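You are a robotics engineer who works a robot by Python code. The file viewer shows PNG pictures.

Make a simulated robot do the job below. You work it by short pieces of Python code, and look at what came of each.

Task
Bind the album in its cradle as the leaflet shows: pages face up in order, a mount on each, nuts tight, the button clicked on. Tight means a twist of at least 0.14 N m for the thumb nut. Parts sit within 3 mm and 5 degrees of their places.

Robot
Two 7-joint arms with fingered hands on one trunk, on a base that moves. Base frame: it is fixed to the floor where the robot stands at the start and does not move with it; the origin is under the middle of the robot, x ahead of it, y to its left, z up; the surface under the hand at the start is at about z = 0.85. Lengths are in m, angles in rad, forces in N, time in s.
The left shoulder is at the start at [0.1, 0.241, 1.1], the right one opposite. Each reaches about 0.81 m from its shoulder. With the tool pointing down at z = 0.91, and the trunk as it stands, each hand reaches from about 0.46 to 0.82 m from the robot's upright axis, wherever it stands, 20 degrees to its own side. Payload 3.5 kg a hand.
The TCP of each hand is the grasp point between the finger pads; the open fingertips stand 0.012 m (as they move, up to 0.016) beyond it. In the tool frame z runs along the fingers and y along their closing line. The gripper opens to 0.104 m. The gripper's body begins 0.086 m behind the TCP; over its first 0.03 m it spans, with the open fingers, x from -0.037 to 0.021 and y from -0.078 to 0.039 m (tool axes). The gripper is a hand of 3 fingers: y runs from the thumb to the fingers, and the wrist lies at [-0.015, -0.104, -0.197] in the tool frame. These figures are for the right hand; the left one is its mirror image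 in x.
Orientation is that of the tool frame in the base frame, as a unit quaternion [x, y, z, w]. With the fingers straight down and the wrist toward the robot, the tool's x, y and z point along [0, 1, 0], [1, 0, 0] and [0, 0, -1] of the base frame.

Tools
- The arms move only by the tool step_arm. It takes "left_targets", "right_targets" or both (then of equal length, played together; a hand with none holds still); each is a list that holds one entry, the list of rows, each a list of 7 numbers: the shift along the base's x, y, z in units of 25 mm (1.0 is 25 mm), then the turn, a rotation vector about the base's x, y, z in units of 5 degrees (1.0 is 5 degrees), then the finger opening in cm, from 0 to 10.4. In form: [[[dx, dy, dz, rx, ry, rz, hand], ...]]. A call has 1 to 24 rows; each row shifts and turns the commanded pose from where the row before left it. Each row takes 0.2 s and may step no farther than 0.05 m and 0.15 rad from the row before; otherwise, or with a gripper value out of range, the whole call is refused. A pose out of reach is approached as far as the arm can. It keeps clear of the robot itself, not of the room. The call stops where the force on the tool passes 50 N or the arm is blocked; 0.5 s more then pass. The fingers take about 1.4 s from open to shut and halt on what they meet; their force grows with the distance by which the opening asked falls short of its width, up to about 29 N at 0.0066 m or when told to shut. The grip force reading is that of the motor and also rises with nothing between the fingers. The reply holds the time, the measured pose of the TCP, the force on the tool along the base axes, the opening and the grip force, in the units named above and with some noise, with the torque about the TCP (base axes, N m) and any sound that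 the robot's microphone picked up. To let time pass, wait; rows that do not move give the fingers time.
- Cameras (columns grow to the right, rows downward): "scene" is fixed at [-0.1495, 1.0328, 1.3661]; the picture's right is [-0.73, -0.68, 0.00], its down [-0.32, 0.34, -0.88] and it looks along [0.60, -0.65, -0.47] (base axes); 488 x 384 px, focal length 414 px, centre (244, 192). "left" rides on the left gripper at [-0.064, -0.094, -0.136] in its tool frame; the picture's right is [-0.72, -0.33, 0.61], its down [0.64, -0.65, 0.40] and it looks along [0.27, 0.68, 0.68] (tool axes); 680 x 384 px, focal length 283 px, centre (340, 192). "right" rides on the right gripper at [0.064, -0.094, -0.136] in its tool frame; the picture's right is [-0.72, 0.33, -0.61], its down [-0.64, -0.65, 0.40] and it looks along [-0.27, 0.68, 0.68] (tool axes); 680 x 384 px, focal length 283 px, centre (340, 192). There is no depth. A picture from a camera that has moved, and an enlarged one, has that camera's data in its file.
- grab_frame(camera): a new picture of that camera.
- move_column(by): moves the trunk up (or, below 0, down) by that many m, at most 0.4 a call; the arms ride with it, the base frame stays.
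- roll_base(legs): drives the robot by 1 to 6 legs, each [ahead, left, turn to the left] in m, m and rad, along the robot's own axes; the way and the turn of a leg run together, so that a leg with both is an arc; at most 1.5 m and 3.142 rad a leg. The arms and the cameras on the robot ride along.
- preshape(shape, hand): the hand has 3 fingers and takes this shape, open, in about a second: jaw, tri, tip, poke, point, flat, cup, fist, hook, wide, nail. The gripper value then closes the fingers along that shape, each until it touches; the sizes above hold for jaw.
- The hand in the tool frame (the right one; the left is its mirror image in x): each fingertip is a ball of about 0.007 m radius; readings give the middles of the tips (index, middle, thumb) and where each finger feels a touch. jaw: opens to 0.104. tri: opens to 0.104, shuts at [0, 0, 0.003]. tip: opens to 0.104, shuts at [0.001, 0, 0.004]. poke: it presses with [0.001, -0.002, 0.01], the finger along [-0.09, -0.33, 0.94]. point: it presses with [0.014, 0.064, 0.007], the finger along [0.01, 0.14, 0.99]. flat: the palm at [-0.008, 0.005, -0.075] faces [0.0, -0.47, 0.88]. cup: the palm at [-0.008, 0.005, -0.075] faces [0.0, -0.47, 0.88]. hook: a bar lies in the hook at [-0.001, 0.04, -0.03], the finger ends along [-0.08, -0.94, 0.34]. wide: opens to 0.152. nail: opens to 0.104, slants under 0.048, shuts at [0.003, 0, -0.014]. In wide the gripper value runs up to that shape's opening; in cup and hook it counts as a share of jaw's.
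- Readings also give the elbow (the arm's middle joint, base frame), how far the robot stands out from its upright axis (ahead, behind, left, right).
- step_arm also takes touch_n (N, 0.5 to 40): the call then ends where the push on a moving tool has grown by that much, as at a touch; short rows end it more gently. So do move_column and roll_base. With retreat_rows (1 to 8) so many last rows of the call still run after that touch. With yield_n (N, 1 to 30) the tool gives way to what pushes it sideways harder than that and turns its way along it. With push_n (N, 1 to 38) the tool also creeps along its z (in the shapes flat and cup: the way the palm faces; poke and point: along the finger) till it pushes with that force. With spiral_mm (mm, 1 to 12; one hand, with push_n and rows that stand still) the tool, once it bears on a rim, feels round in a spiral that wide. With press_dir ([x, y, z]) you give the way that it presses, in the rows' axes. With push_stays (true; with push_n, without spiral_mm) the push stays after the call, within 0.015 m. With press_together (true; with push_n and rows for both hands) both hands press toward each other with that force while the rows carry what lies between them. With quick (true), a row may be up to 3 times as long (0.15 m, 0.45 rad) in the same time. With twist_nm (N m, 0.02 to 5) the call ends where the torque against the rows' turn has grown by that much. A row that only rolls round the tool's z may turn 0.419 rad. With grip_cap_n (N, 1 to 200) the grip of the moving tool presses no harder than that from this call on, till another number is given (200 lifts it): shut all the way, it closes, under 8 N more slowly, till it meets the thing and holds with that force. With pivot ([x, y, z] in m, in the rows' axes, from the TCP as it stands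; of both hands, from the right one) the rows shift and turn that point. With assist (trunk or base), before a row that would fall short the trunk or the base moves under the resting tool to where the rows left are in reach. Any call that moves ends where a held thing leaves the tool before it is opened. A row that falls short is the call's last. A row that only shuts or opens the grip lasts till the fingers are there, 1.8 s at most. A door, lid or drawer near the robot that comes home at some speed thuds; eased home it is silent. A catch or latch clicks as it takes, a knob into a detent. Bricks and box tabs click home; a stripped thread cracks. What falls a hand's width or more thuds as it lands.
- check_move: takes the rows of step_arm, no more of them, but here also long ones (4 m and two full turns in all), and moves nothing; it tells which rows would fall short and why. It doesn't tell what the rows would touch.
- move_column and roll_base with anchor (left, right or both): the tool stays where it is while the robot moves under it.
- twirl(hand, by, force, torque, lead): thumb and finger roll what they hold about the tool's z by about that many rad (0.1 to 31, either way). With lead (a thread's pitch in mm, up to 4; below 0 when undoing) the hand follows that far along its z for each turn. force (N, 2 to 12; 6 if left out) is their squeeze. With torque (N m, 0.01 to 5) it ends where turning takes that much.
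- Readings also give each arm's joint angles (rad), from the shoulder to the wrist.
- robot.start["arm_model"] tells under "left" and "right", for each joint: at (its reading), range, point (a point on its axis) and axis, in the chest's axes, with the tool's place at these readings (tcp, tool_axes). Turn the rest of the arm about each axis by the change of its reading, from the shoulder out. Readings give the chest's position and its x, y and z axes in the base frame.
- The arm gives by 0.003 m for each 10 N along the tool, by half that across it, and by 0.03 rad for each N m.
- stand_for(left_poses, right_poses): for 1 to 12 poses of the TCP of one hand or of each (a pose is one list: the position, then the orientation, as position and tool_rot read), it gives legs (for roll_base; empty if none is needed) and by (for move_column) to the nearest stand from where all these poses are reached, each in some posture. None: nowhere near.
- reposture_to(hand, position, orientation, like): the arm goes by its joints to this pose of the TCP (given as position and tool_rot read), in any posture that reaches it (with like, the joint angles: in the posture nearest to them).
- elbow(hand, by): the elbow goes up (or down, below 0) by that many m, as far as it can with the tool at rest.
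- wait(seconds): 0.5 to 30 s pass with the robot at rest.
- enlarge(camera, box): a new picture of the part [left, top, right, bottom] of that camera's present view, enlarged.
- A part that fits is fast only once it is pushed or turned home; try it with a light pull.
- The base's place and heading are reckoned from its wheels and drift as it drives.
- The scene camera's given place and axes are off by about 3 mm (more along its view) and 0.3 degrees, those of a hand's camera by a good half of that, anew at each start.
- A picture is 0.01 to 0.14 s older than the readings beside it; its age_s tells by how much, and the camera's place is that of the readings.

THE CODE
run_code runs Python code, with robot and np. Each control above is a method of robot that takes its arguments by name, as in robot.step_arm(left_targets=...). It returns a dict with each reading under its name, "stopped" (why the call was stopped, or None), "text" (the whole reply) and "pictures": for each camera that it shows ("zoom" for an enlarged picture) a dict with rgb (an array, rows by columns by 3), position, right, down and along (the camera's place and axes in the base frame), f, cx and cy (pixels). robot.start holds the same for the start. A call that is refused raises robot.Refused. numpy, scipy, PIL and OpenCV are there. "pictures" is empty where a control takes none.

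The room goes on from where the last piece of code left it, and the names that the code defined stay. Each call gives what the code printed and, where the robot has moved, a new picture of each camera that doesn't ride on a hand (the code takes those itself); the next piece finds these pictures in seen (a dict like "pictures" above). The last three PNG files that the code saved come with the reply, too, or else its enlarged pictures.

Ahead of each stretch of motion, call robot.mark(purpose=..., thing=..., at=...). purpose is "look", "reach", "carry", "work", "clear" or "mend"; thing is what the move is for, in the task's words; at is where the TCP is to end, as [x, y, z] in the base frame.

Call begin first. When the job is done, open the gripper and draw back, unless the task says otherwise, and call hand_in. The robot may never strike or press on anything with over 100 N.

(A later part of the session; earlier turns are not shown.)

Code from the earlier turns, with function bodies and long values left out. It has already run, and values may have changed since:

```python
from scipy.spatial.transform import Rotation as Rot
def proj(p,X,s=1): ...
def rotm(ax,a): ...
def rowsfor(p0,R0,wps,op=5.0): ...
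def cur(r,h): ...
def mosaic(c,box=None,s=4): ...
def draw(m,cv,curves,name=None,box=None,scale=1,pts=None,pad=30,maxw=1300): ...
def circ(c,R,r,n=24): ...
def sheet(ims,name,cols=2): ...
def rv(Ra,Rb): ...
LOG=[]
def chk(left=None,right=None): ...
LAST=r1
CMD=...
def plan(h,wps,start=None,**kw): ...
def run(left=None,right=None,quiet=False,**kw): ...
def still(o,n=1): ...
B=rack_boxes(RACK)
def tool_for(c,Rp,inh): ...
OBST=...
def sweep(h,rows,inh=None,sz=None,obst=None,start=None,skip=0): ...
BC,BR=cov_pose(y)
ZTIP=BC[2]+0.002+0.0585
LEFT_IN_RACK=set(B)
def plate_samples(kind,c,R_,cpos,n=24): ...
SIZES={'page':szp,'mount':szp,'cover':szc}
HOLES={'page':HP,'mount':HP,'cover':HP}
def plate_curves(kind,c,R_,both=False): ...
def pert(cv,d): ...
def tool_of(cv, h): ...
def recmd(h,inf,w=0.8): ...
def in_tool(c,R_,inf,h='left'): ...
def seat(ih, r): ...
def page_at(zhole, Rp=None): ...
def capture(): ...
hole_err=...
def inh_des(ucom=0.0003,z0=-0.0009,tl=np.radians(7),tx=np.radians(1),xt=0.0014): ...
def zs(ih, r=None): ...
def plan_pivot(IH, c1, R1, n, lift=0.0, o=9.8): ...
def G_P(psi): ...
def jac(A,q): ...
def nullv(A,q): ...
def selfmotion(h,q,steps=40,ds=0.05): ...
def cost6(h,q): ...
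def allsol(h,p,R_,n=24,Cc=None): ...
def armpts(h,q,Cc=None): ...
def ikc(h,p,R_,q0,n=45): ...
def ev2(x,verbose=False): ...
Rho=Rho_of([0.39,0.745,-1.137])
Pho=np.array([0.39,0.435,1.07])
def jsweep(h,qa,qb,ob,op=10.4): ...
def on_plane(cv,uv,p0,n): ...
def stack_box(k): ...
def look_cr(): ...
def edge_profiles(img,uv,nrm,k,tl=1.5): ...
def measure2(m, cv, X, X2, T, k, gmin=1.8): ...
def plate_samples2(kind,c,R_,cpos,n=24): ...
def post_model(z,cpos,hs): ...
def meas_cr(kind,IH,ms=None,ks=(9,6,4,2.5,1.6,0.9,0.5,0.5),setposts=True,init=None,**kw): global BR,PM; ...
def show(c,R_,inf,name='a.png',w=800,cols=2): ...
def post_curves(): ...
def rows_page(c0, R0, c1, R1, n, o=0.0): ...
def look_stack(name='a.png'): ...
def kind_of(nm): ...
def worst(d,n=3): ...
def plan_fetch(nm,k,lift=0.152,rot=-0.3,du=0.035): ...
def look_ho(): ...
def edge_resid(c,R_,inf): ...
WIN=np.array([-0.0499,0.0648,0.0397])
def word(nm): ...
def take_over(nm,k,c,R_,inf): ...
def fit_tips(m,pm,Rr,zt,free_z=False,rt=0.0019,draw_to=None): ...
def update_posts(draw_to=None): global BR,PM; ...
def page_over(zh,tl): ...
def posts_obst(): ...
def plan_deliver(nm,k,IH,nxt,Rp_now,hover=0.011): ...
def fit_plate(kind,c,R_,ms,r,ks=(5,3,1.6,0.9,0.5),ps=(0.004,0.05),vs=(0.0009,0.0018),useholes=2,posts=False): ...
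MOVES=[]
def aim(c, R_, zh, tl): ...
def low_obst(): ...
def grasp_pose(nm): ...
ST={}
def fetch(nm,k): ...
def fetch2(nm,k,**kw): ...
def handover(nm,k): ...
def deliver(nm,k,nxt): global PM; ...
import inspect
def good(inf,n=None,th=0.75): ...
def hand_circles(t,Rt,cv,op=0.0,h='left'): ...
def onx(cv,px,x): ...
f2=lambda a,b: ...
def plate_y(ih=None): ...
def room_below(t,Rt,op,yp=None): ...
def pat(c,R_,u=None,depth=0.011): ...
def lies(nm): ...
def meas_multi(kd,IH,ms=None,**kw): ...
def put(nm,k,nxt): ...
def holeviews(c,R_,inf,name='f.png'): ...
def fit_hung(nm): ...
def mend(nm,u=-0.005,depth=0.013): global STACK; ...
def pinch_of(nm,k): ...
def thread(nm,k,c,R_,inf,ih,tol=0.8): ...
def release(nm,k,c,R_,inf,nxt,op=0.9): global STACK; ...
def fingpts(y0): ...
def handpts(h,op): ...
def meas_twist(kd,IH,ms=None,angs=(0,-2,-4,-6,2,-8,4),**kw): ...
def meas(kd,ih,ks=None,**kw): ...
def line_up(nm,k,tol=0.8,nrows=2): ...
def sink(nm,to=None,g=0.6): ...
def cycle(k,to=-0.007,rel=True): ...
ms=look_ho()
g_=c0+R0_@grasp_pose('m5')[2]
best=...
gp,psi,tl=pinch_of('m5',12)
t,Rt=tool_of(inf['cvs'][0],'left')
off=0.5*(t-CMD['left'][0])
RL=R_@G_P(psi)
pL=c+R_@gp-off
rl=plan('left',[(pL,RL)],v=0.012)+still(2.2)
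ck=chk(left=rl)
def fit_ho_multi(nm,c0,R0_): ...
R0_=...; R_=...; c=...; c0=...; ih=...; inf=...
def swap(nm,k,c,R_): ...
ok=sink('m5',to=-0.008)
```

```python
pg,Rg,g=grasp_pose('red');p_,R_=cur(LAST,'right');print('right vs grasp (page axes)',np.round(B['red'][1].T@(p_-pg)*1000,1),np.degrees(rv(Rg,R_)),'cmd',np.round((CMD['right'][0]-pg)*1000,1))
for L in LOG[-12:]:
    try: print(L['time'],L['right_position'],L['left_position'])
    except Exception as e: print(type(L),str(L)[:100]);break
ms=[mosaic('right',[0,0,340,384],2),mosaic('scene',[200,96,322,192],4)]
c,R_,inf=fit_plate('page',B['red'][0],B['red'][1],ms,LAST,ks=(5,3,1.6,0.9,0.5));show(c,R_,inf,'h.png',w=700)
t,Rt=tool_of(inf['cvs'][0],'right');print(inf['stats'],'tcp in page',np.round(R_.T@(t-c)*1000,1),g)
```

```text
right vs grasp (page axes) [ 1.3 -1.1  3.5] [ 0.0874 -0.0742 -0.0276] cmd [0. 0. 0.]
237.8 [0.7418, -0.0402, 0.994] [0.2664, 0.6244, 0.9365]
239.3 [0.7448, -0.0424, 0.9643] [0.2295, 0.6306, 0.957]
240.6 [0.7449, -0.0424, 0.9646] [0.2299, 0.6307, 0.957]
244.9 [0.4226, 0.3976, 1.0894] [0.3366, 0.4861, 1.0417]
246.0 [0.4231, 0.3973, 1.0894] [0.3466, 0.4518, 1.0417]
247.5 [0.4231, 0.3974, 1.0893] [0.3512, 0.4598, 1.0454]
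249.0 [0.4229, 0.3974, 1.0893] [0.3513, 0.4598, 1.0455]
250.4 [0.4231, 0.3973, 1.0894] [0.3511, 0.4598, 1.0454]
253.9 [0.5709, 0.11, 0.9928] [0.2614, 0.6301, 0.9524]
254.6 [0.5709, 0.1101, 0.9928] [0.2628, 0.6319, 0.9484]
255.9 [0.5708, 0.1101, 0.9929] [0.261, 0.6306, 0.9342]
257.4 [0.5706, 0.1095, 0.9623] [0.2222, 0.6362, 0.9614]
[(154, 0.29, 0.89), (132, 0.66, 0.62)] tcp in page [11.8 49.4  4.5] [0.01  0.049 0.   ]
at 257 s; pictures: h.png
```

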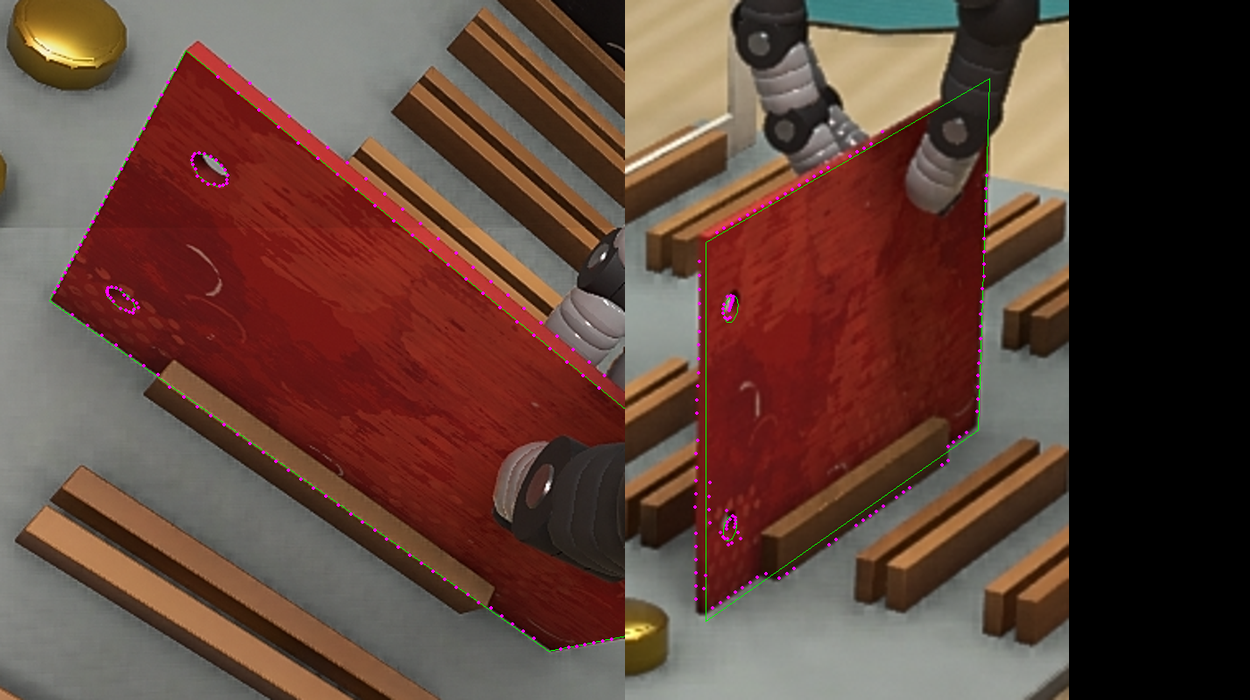

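```python
src=inspect.getsource(run).replace('np.linalg.norm(e)>0.004','np.linalg.norm(e)>0.0075');exec(src)
CMD['right']=(cur(LAST,'right')[0],CMD['right'][1])
def fetch(nm,k):
    pg,Rg,g=grasp_pose(nm);robot.mark(purpose='reach',thing=word(nm),at=list(map(float,pg)))
    e=pg-CMD['right'][0];rr=still(0.0)
    if np.linalg.norm(e)>0.001: rr=[list(e/0.025)+[0,0,0,1.0]]+rr
    r=run(right=rr,quiet=True);tc=r.get('right_touch') or [];print(nm,'right touch',tc,r['right_finger_force'])
    if len([x for x in tc if x])<3 or r['right_finger_force']<22:
        r=run(right=still(0.0),quiet=True);tc=r.get('right_touch') or [];print(' again',tc,r['right_finger_force'])
    assert len([x for x in tc if x])==3
    LEFT_IN_RACK.discard(nm);fetch2(nm,k)
def take_over(nm,k,c,R_,inf):
    kd=kind_of(nm);gp,psi,tl=pinch_of(nm,k)
    t,Rt=tool_of(inf['cvs'][0],'left');off=0.5*(t-CMD['left'][0])
    RL=R_@G_P(psi);pL=c+R_@gp-off
    robot.mark(purpose='reach',thing=word(nm),at=list(map(float,pL)))
    r=run(left=plan('left',[(pL-RL[:,2]*0.02,RL,(0.5,0.4)),(pL,RL)],v=0.012)+still(2.2),quiet=True)
    assert not r['stopped']
    c,R_,inf=fit_ho_multi(nm,c,R_);ih=in_tool(c,R_,inf);e=-ih[1].T@ih[0]-gp;tw=np.degrees(rv(G_P(psi).T,ih[1]));ST.update(c=c,R=R_,inf=inf)
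    print('round it: tcp error in plate',np.round(e*1000,1),np.round(tw,1),inf['stats']);assert good(inf,th=0.7) and np.abs(tw).max()<5
    if abs(e[1])>(0.0018 if kd=='mount' else 0.003) or abs(e[2])>0.003:
        e[0]=0;p0,R0=CMD['left'];r=run(left=rowsfor(p0,R0,[(p0-R_@e,R0)],2.2),quiet=True)
    swap(nm,k,c,R_)
    return ST['c'],ST['R'],ST['inf'],ST['IH']
def good(inf,n=None,th=0.75): return min(s[2] for s in inf['stats'][:min(2,len(inf['ms']))] if s[0]>25)>=th
cycle(13,to=-0.006)
```

```text
left way [('cradle', (0.045, 0)), ('table', (0.057, 0))]
red right touch [[0.0063, 0.0004, 0.0049], [-0.0112, -0.0002, 0.0036], [0.0005, -0.0033, 0.0044]] 14.2
 again [[0.0061, 0.0006, 0.004], [-0.0103, 0.0016, 0.0027], [0.0003, -0.001, 0.002]] 24.9
(15, 'every row is in reach') [('box', (0.067, 12)), ('leaflet', (0.152, 13)), ('black', (0.169, 2))] 0.1 0.015
at hand-over [-0.4  0.7  1.8] [-2.2  1.9  0.9] [(175, 0.45, 0.92), (148, 0.21, 0.98), (47, 0.19, 0.96)] qL [-0.23  1.16  0.76  2.2  -1.12  1.08 -1.6 ]
round it: tcp error in plate [-0.3  2.6 -0.4] [ 0.5 -0.2 -0.3] [(151, 0.21, 0.96), (147, 0.24, 0.97), (110, 0.31, 0.9)]
left touch [[-0.0072, 0.0011, 0.0041], [0.0109, 0.0002, 0.0032], [-0.0005, -0.0025, 0.0026]] 24.9 [0.05, 0.02, 0.15]
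held by left: tcp in plate [ 29.6 -46.   -1. ] turn [1.9 1.4 2.6] [(163, 0.22, 0.94), (141, 0.23, 0.98), (106, 0.3, 0.87)] [[-0.0058, 0.0006, 0.0039], [0.0108, 0.0016, 0.0032], [0.0004, -0.0032, 0.002]] 0.0163
posts vs first place [-0.52 -0.3   0.  ] -0.14 step [-0.14 -0.13  1.27] 0.39 [0.11 0.1 ]
(19, 'every row is in reach') [('post1', (0.011, 14)), ('post-1', (0.011, 14)), ('stack', (0.015, 14))] [('m6', (0.019, 18))]
qL [-0.62  0.75  1.15  2.23 -1.32  1.19 -0.46]
tcp in page [ 29.7 -46.   -1.1] turn in hand [ 1.02 -1.03  0.53] [(193, 0.23, 0.89), (187, 0.24, 0.99), (0, 0, 0), (30, 0.3, 0.93)] 
 tool-cmd [ 0.9  0.9 -0.4] posts moved [-0.06  0.06  0.35] 
 holes [[-0.89, -0.09, 11.62], [0.27, -0.08, 10.61]] tilt [ 0.98 -8.62  0.97]
tcp in page [ 29.7 -46.   -1.2] turn in hand [-0.01  0.02 -0.01] [(193, 0.27, 0.9), (182, 0.23, 0.99), (0, 0, 0), (10, 0.13, 1.0)] 
 tool-cmd [0.  2.6 1.2] posts moved [-0.07  0.08  0.14] 
 holes [[-1.74, -0.06, 6.2], [-1.93, -0.06, 6.17]] tilt [ 0.01 -8.66 -0.17]
tcp in page [ 29.7 -46.   -1.1] turn in hand [0.01 0.   0.  ] [(190, 0.28, 0.89), (183, 0.25, 0.98), (0, 0, 0), (14, 0.12, 1.0)] 
 tool-cmd [-0.1  2.5  1.1] posts moved [-0.07  0.08  0.21] 
 holes [[-0.04, -0.06, 6.24], [-0.28, -0.06, 6.11]] tilt [ 0.11 -8.63 -0.22]
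sink 12.2 room 15.5 None [0.1, 0.2, 0.3]
tcp in page [ 29.7 -46.   -1. ] turn in hand [ 0.32 -0.26  0.16] [(148, 0.25, 0.91), (143, 0.25, 1.0), (0, 0, 0), (0, 0, 0)] 
 tool-cmd [1.5 2.4 1.3] posts moved [0. 0. 0.] 
 holes [[0.21, 1.07, -5.62], [0.28, 1.07, -6.08]] tilt [ 0.42 -8.69  0.03]
('red', 'fix', array([-0.31 , -0.085, 11.115]), array([-1.835, -0.06 ,  6.185]), np.float64(4.4999999999999485))
('red', 'fix', array([-1.835, -0.06 ,  6.185]), array([-0.16 , -0.06 ,  6.175]), np.float64(6.184999999999996))
('red', 'thread', array([-0.16 , -0.06 ,  6.175]), array([ 0.245,  1.07 , -5.85 ]), np.float64(-12.24))
up 4.5 spine gap 12.7 every row is in reach
lies at [-4.9 -4.5  1.5] [ 1.   0.3 -0.8] [(141, 0.4, 0.79)]
flat: False
at 274 s; pictures: scene, h.png, t.png, s.png
```

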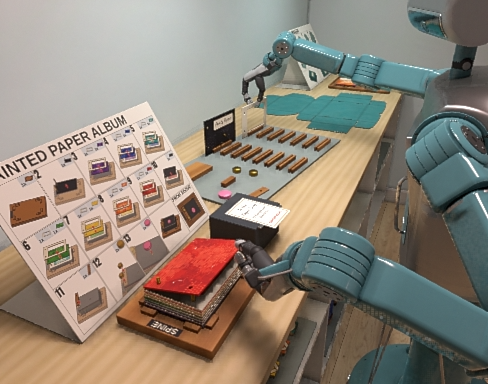

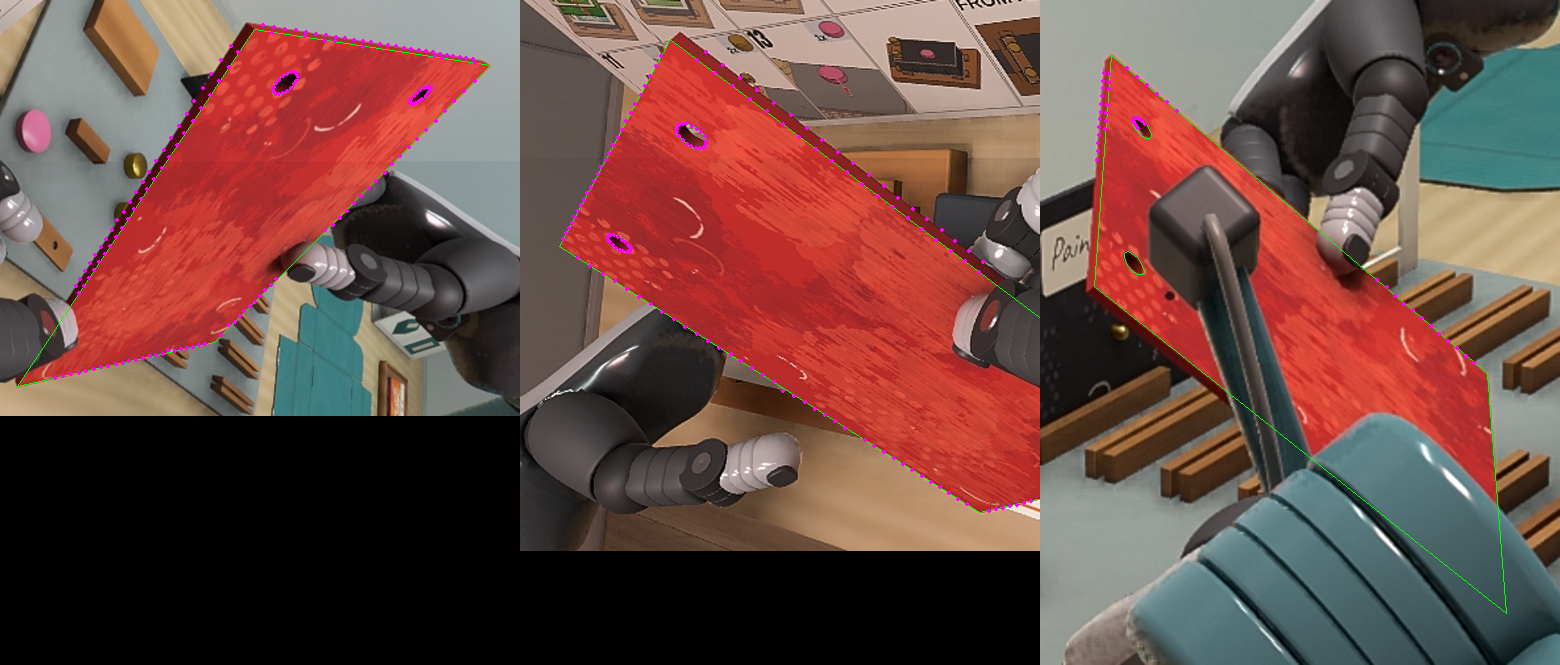

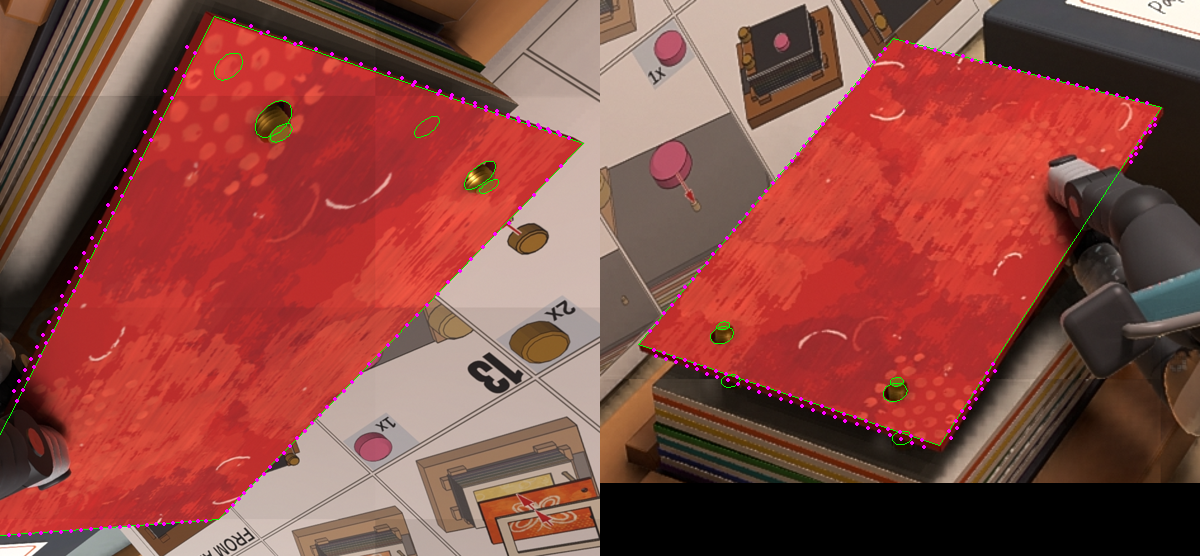

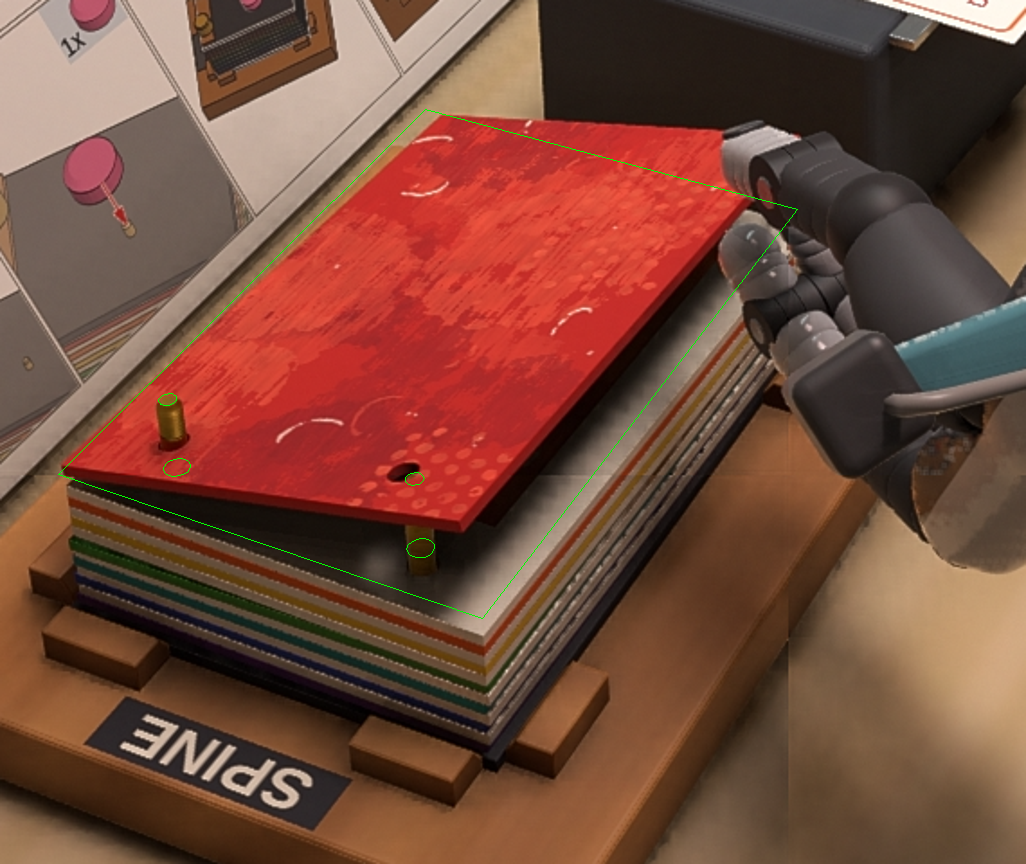

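```python
ms=look_cr();best=None;top=BC[2]+0.002+0.003*12
for zn,rol,pit in((0.002,-0.23,0.02),(0.002,-0.25,0.0),(0.0015,-0.22,0.04)):
    c0,R0_=page_at(ZTIP+zn+0.032*np.sin(rol),rotm(BR[:,1],pit)@rotm(BR[:,0],rol)@BR)
    c,R_,inf=fit_plate('page',c0,R0_,ms,LAST,ks=(12,9,6,4,2.5,1.6,0.9,0.5),useholes=1);sc=sum(s[0]*s[2] for s in inf['stats'][:2])
    if best is None or sc>best[0]: best=(sc,c,R_,inf)
sc,c,R_,inf=best
c,R_,inf=fit_plate('page',c,R_,ms,LAST,ks=(2.5,1.6,0.9,0.5),posts=True)
show(c,R_,inf,'t.png',w=700);holeviews(c,R_,inf)
print(inf['stats'],hole_err(c,R_),np.degrees(BR.T@rv(BR,R_)))
for u in(-0.08,-0.04,0.015,0.08):
    print(u,[np.round((c+R_@[u,w,-0.0015])[2]-top,4) for w in(-0.055,0.055)])
print('tcp in cradle',BR.T@(CMD['left'][0]-BC),CMD['left'][0][2]-top,'ZTIP-top',ZTIP-top)
JAM=(c,R_)
```

```text
[(196, 0.42, 0.96), (202, 0.16, 0.97), (14, 0.68, 0.79), (13, 0.23, 1.0)] [[  0.59   0.18 -14.14]
 [ -0.89   1.87   0.38]] [-13.0989   1.1225  -1.4688]
-0.08 [np.float64(0.0269), np.float64(0.0019)]
-0.04 [np.float64(0.0262), np.float64(0.0012)]
0.015 [np.float64(0.0253), np.float64(0.0003)]
0.08 [np.float64(0.0242), np.float64(-0.0007)]
tcp in cradle [ 0.0107 -0.0823  0.0921] 0.05413842505982214 ZTIP-top 0.022499999999999964
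at 274 s; pictures: t.png, f.png
```

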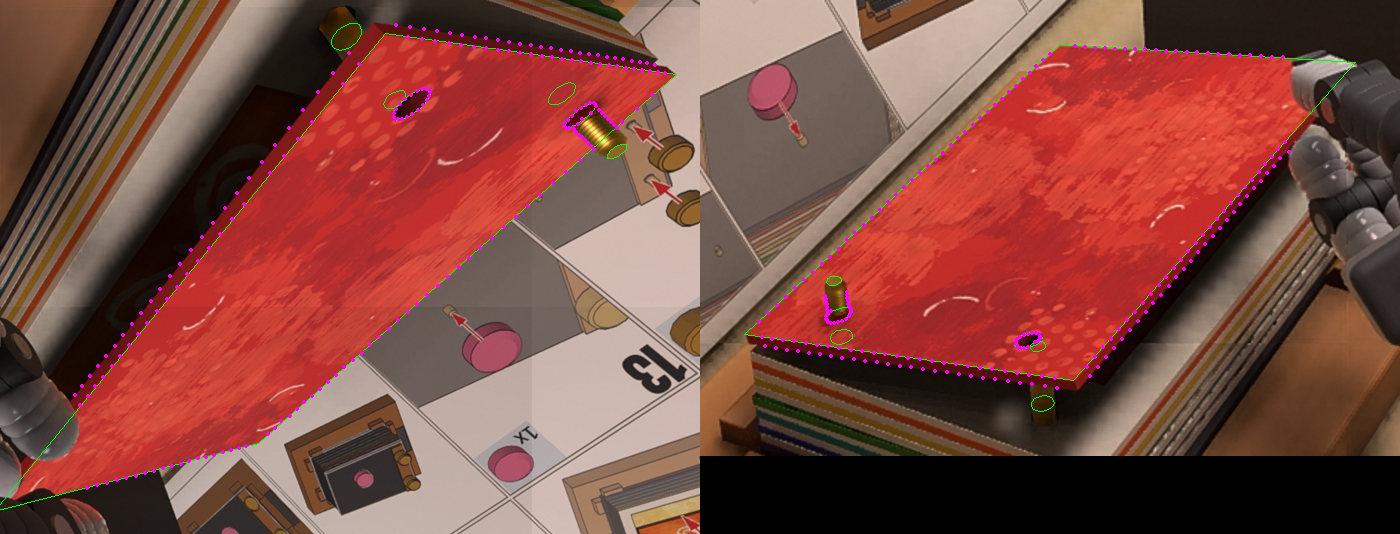

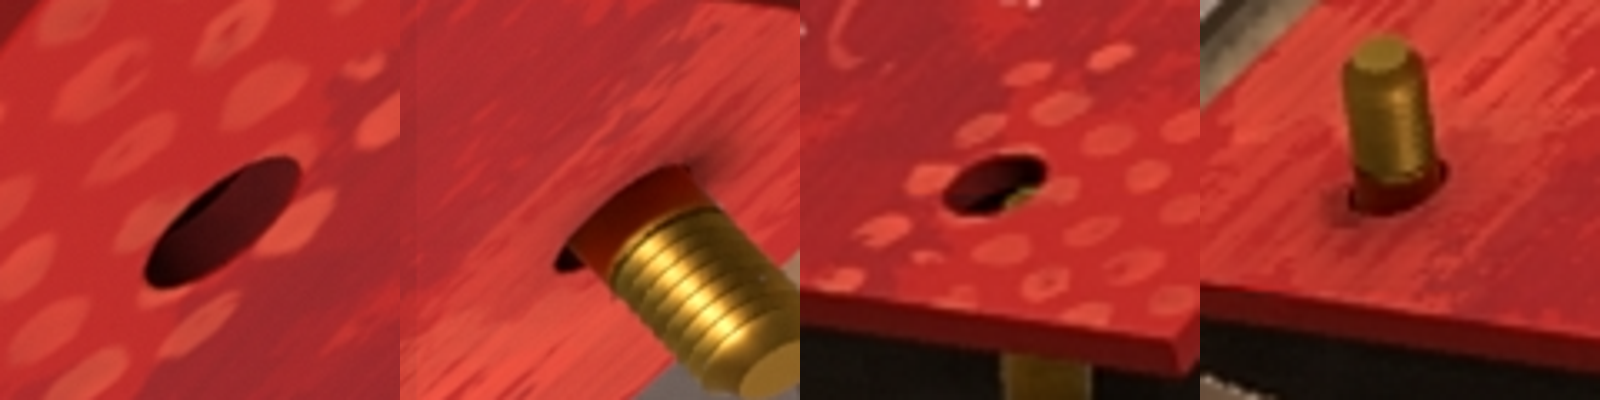

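```python
STACK=12
try: rl,rd,pe=pat(*JAM,u=0.02,depth=0.011)
finally: STACK=13
w_=worst(sweep('left',rl+rd,obst={**OBST,**posts_obst()}),2);print(w_);assert chk(left=rl+rd)[1].startswith('every') and w_[0][1][0]>0.005
robot.mark(purpose='mend',thing='red page',at=list(map(float,pe)))
r=run(left=rl,quiet=True);r=run(left=rd,touch_n=4)
print(lies('red'))
```

```text
gap 0.006 clear [np.float64(11.2), np.float64(5.1)] room 0.031500000000000035
(6, 'every row is in reach')
[('cradle', (0.031, 5)), ('table', (0.047, 5))]
  err left [ 0.9 -0.2  1.2] [ 0.14 -0.11 -0.45]
t=276.3 stopped=None
 left p=[0.2565, 0.6331, 0.9533] F=[-0.1, 0.5, 0.0] M=[0.02, 0.01, 0.0] op=0.0078 gf=0.0 q=[-0.63, 0.73, 1.17, 2.19, -1.28, 1.24, -0.53]
   left joints allow a turn about the tool's z of=[4.014, -4.363] 
 left joints allow a turn about the tool's z of: [4.014, -4.363]
lies at [ 0.7 -1.5 -1.5] [-0.1 -0.  -1.2] [(125, 0.41, 1.0)]
True
at 276 s; pictures: scene, s.png
```

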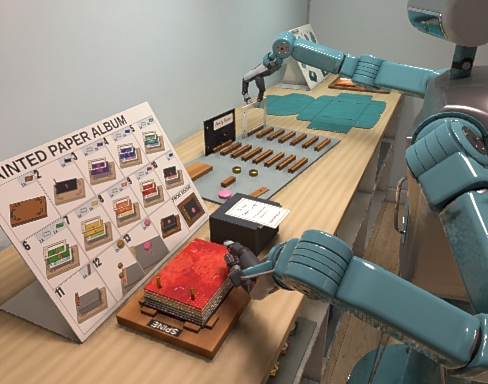

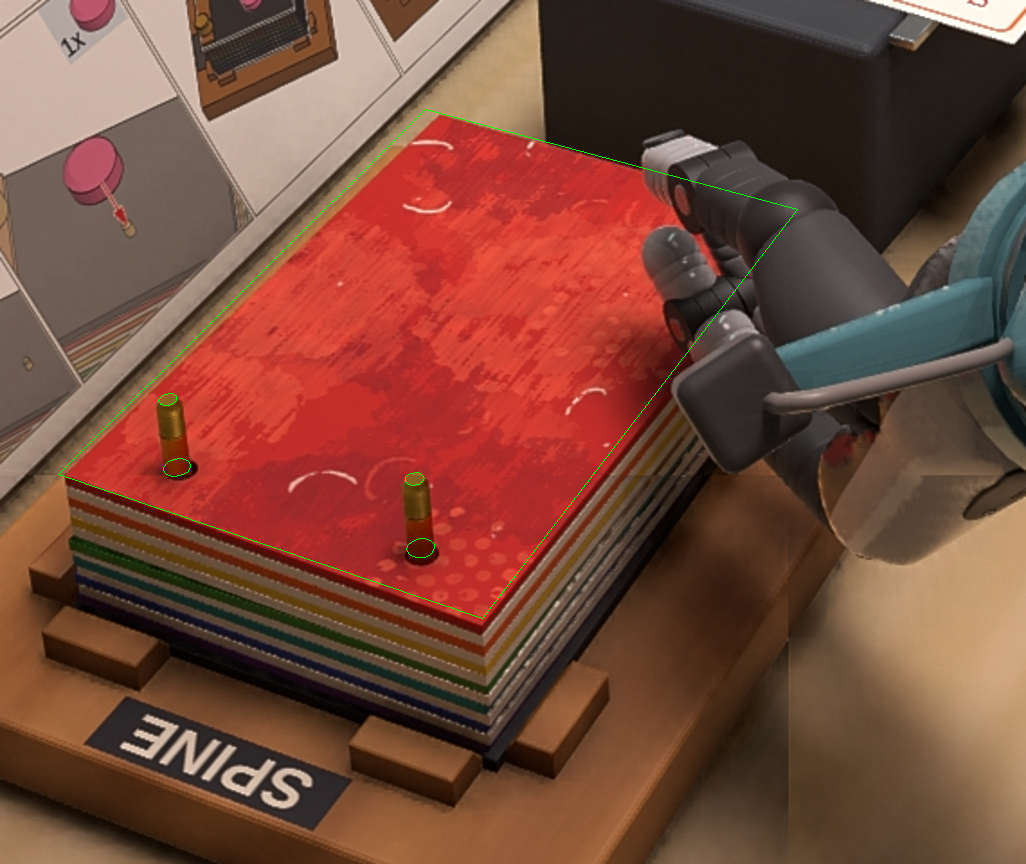

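```python
print(WIN)
q0=np.array(LAST['left_joint angles'])
for u,ps in((0.06,25),(0.06,30),(0.06,35),(0.063,33)):
    psi=np.radians(ps);gp=np.array([u,-0.0475-(0.004*np.cos(psi)-0.002*np.sin(psi)),0]);IHk=(G_P(psi).T@(-gp),G_P(psi).T)
    t_,Rt_=tool_for(*page_over(ZTIP+0.011,np.radians(7.5)),IHk);a=ikc('left',t_,Rt_,q0)
    b=ikc('left',Pho+Rho@gp,Rho@G_P(psi),np.array([-0.33,1.19,0.82,2.2,-1.08,1.03,-1.63]));b2=ikc('left',Pho+Rho@gp-Rho@G_P(psi)[:,2]*0.032,Rho@G_P(psi),b[0])
    t_,Rt_=tool_for(*page_over(ZTIP+0.005,np.radians(7.5)),IHk)
    print(u,ps,np.round(a[0],2),np.round(b[0],2),np.round(b2[0],2),'room',room_below(t_,Rt_,0.0,0))
pg,Rg,g=grasp_pose('m6');p_,R_=cur(LAST,'right');print('right vs grasp (page axes)',np.round(B['m6'][1].T@(p_-pg)*1000,1))
```

```text
[-0.0499  0.0648  0.0397]
0.06 25 [-0.44  0.6   1.1   2.42 -1.55  1.28 -0.31] [-0.19  0.98  0.63  2.41 -1.36  1.01 -1.42] [-0.21  0.92  0.73  2.33 -1.27  1.12 -1.53] room 0.01300000000000002
0.06 30 [-0.44  0.63  1.09  2.35 -1.46  1.3  -0.42] [-0.17  1.07  0.62  2.37 -1.31  1.03 -1.46] [-0.19  1.01  0.72  2.3  -1.23  1.14 -1.56] room 0.01300000000000002
0.06 35 [-0.44  0.67  1.09  2.28 -1.38  1.32 -0.53] [-0.14  1.15  0.6   2.34 -1.26  1.05 -1.51] [-0.16  1.1   0.69  2.26 -1.19  1.16 -1.6 ] room 0.01300000000000002
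0.063 33 [-0.44  0.65  1.09  2.32 -1.41  1.31 -0.47] [-0.16  1.11  0.61  2.36 -1.29  1.04 -1.48] [-0.18  1.06  0.7   2.28 -1.21  1.15 -1.58] room 0.01350000000000002
right vs grasp (page axes) [-2.4  1.2 -1.9]
at 276 s; pictures: none, as the robot has not moved
```

```python
def pinch_of(nm,k):
    kd=kind_of(nm)
    if kd=='mount':
        u,psi=0.062,np.radians(30);w=-0.047-(0.004*np.cos(psi)-0.002*np.sin(psi));return np.array([u,w,0]),psi,np.radians(7.5)
    return np.array([0.02,-SIZES[kd][1]/2+0.006,0]),np.radians(25),np.radians(9.0)
def take_over(nm,k,c,R_,inf):
    kd=kind_of(nm);gp,psi,tl=pinch_of(nm,k)
    t,Rt=tool_of(inf['cvs'][0],'left');off=0.5*(t-CMD['left'][0])
    RL=R_@G_P(psi);pL=c+R_@gp-off
    robot.mark(purpose='reach',thing=word(nm),at=list(map(float,pL)))
    rl=plan('left',[(pL-RL[:,2]*0.02,RL,(0.5,0.4)),(pL,RL)],v=0.012)+still(2.2);assert chk(left=rl)[1].startswith('every')
    r=run(left=rl,quiet=True)
    assert not r['stopped']
    c,R_,inf=fit_ho_multi(nm,c,R_);ih=in_tool(c,R_,inf);e=-ih[1].T@ih[0]-gp;tw=np.degrees(rv(G_P(psi).T,ih[1]));ST.update(c=c,R=R_,inf=inf)
    print('round it: tcp error in plate',np.round(e*1000,1),np.round(tw,1),inf['stats']);assert good(inf,th=0.7) and np.abs(tw).max()<5
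    if abs(e[1])>0.0018 or abs(e[2])>0.003 or (kd=='mount' and abs(e[0])>0.0025):
        p0,R0=CMD['left'];r=run(left=rowsfor(p0,R0,[(p0-0.8*R_@e,R0)],2.2),quiet=True)
    swap(nm,k,c,R_)
    return ST['c'],ST['R'],ST['inf'],ST['IH']
cycle(14,to=-0.007,rel=False)
```

```text
left way [('cradle', (0.029, 0)), ('box', (0.042, 16))]
m6 right touch [[0.0065, 0.0, 0.0039], [-0.0116, -0.0007, 0.0031], [-0.0001, -0.0033, 0.0019]] 24.2
(19, 'every row is in reach') [('black', (0.022, 3)), ('box', (0.07, 17)), ('leaflet', (0.148, 14))] 0.109 0.015
at hand-over [ 1.1 -0.4  3.5] [-4.5  3.1  0.7] [(297, 0.3, 0.97), (225, 0.3, 0.99), (161, 0.45, 0.94)] qL [-0.25  1.06  0.75  2.3  -1.2   1.09 -1.57]
round it: tcp error in plate [-0.5  0.1  0.3] [-0.3 -0.2  0.2] [(285, 0.32, 0.96), (225, 0.32, 0.99), (208, 0.31, 0.96)]
left touch [[-0.0085, 0.0019, 0.0039], [0.011, 0.0024, 0.0041], [-0.0007, -0.001, 0.0032]] 25.1 [-0.08, 0.13, 0.04]
held by left: tcp in plate [ 61.8 -49.1   0.7] turn [2.1 0.1 0.6] [(287, 0.31, 0.95), (217, 0.34, 0.98), (212, 0.37, 0.97)] [[-0.0078, 0.0015, 0.004], [0.0125, 0.0022, 0.003], [0.0003, -0.0014, 0.0036]] 0.017
posts vs first place [-0.38 -0.21  0.  ] -0.14 step [0.13 0.09 0.03] 0.28 [0.1  0.09]
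(16, 'every row is in reach') [('post1', (0.011, 14)), ('post-1', (0.011, 14)), ('stack', (0.017, 14))] [('black', (0.016, 15))]
qL [-0.58  0.73  1.13  2.35 -1.41  1.2  -0.39]
tcp in page [ 61.3 -48.9   0.6] turn in hand [ 2.66 -1.29 -0.39] [(277, 0.35, 0.84), (327, 0.2, 0.99), (0, 0, 0), (16, 0.15, 1.0)] 
 tool-cmd [-0.3  1.9  0.6] posts moved [-0.1   0.12  0.14] 
 holes [[-1.85, -2.55, 10.59], [-0.1, -2.5, 8.64]] tilt [ 1.87 -9.15  1.43]
tcp in page [ 61.2 -48.8   0.5] turn in hand [-0.12  0.5  -0.73] [(292, 0.36, 0.82), (316, 0.22, 0.97), (0, 0, 0), (2, 0.9, 0.5)] 
 tool-cmd [-1.1  1.7  1.4] posts moved [ 0.   -0.01  0.18] 
 holes [[0.86, -0.53, 2.83], [0.31, -0.52, 3.04]] tilt [-0.23 -8.51 -0.48]
tcp in page [ 61.2 -48.8   0.5] turn in hand [-0.12  0.49 -0.73] [(292, 0.36, 0.82), (316, 0.22, 0.97), (0, 0, 0), (2, 0.9, 0.5)] 
 tool-cmd [-1.2  1.8  1.4] posts moved [ 0.   -0.01  0.18] 
 holes [[0.83, -0.55, 2.86], [0.27, -0.54, 3.08]] tilt [-0.23 -8.5  -0.48]
sink 10.1 room 17.0 None [-0.1, -0.7, 0.0]
tcp in page [ 61.2 -48.7   0.4] turn in hand [ 0.   -0.36  0.56] [(258, 0.38, 0.89), (276, 0.14, 0.99), (0, 0, 0), (0, 0, 0)] 
 tool-cmd [0.1 1.7 0.8] posts moved [-0.  0. -0.] 
 holes [[0.47, 0.41, -6.46], [0.18, 0.41, -6.26]] tilt [-0.19 -7.93 -0.25]
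('m6', 'fix', array([-0.975, -2.525,  9.615]), array([ 0.55 , -0.545,  2.97 ]), np.float64(4.4999999999999485))
('m6', 'thread', array([ 0.55 , -0.545,  2.97 ]), array([ 0.325,  0.41 , -6.36 ]), np.float64(-10.08))
at 292 s; pictures: scene, h.png, t.png
```

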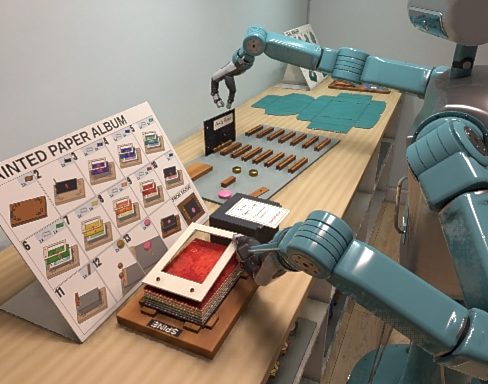

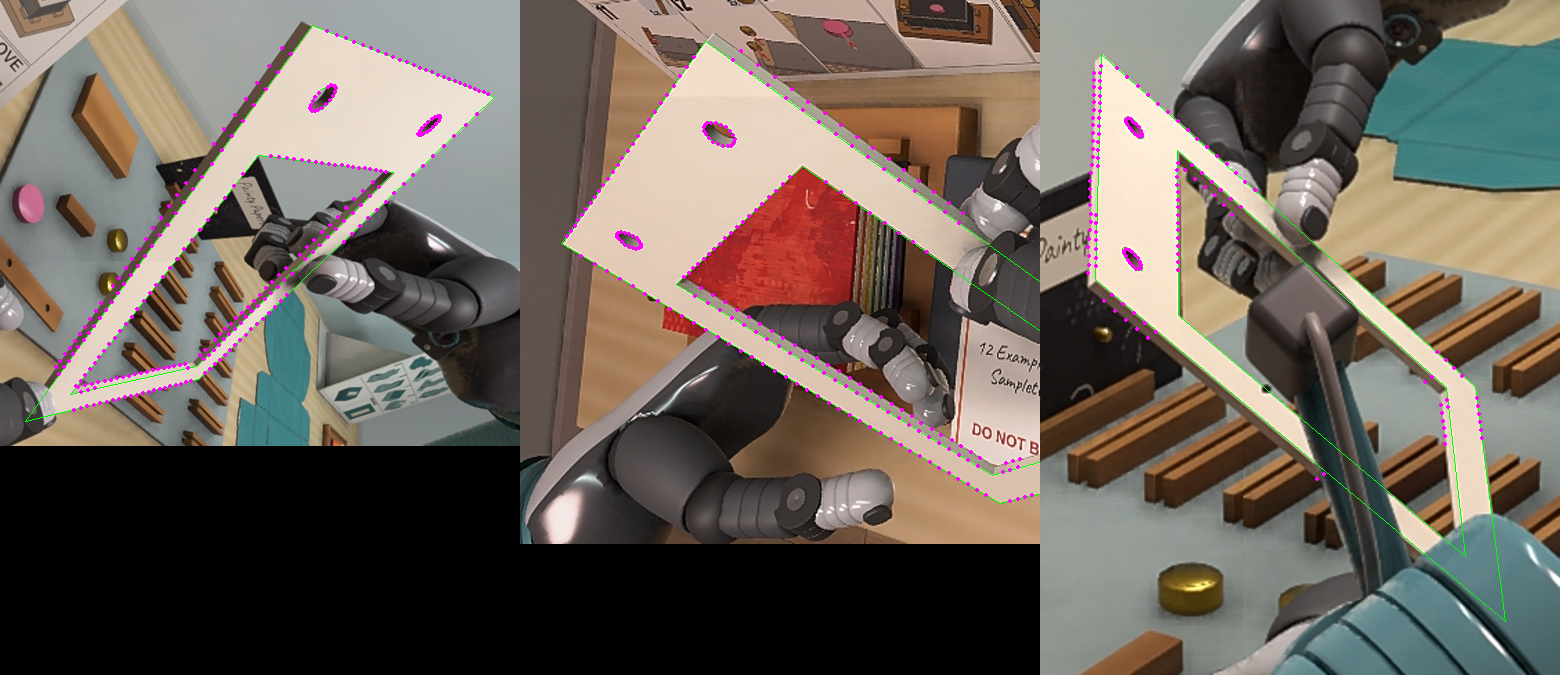

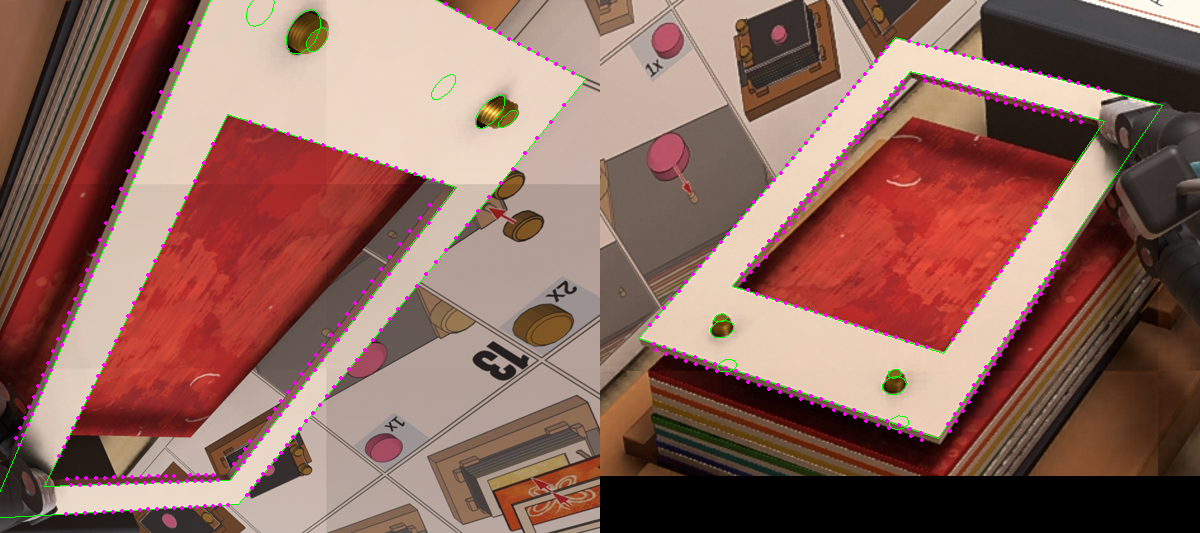

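```python
pm=np.mean([L['right_position'] for L in LOG[-2:]],0);print('right static error',np.round((pm-CMD['right'][0])*1000,1));CMD['right']=(pm,CMD['right'][1])
print(B['black'],grasp_pose('black')[2])
print('flat:',release('m6',14,ST['c'],ST['R'],ST['inf'],'black'))
```

```text
right static error [-0.4  0.9  0.4]
(array([0.7695, 0.1536, 0.9168]), array([[ 0.1626,  0.    , -0.9867],
       [-0.9867,  0.    , -0.1626],
       [ 0.    ,  1.    ,  0.    ]]), array([0.164, 0.114, 0.004])) [0.025 0.051 0.   ]
up 0.5 spine gap 9.4 every row is in reach
lies at [-0.9 -0.1  0.2] [ 0.   0.  -0.1] [(306, 0.17, 0.99)]
flat: True
at 293 s; pictures: scene, s.png
```

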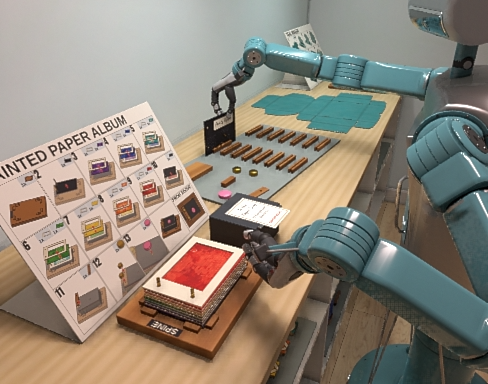

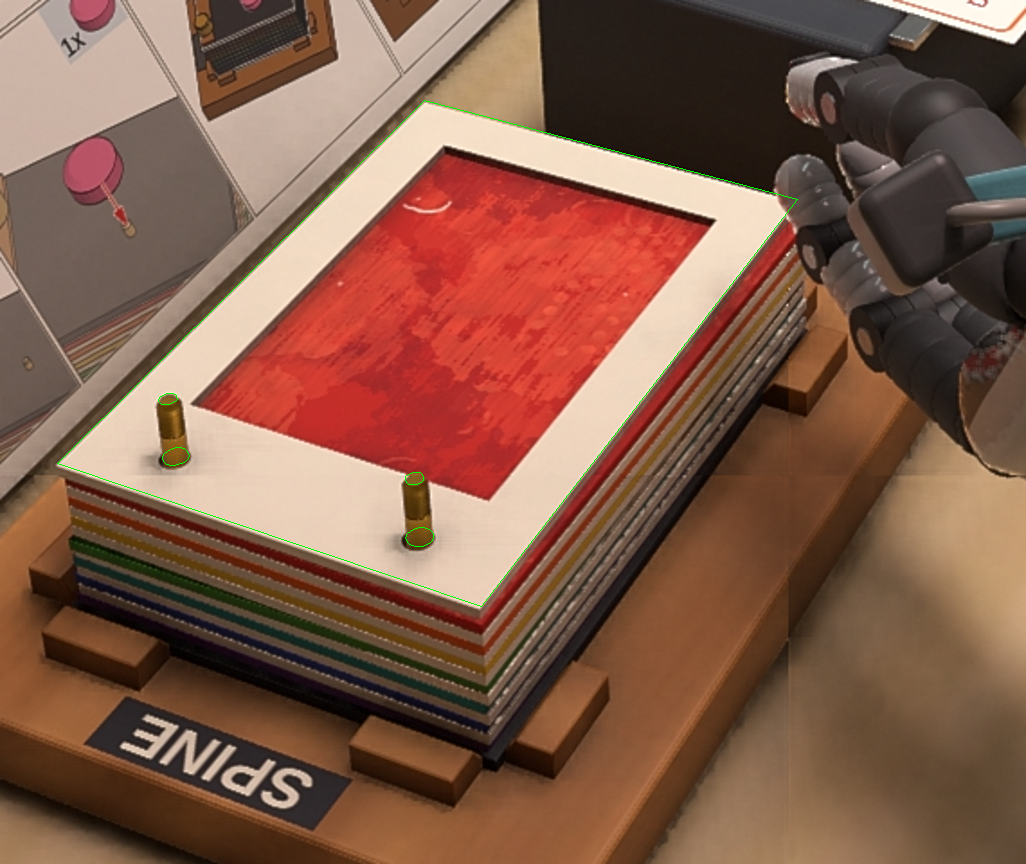

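```python
print(kind_of('black'),SIZES,HOLES)
ms=[mosaic('right',[0,0,340,384],4),mosaic('scene',[180,96,302,192],4)]
c,R_,inf=fit_plate(kind_of('black'),B['black'][0],B['black'][1],ms,LAST,ks=(5,3,1.6,0.9,0.5));show(c,R_,inf,'h.png',w=700)
t,Rt=tool_of(inf['cvs'][0],'right');print(inf['stats'],'tcp in cover',np.round(R_.T@(t-c)*1000,1),np.degrees(rv(B['black'][1],R_)))
m,cv=ms[0],inf['cvs'][0];ims=[]
for s in(-1,1):
    ctr=c+R_@[-0.067,s*0.032,0.002];q=proj(cv,ctr[None])[0]
    m2=dict(m);m2['rgb']=np.clip((m['rgb']/255.)**0.5*255,0,255).astype(np.uint8)
    ims.append(draw(m2,cv,[circ(ctr,R_,0.00365)],box=[q[0]-45,q[1]-45,q[0]+45,q[1]+45],scale=6))
q=proj(cv,(c+R_@[0,0,0.006])[None])[0];ims.append(draw(m2,cv,[circ(c+R_@[0,0,0.002],R_,0.004),circ(c+R_@[0,0,0.010],R_,0.004)],box=[q[0]-90,q[1]-90,q[0]+90,q[1]+90],scale=3))
sheet(ims,'f.png',cols=3)
```

```text
cover {'page': array([0.16 , 0.11 , 0.003]), 'mount': array([0.16 , 0.11 , 0.003]), 'cover': array([0.164, 0.114, 0.004])} {'page': array([-0.067 ,  0.032 ,  0.0037]), 'mount': array([-0.067 ,  0.032 ,  0.0037]), 'cover': array([-0.067 ,  0.032 ,  0.0037])}
[(165, 0.15, 0.93), (133, 0.27, 0.92)] tcp in cover [25.5 50.2  0.3] [-0.0718  0.0484  0.0738]
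at 293 s; pictures: h.png, f.png
```

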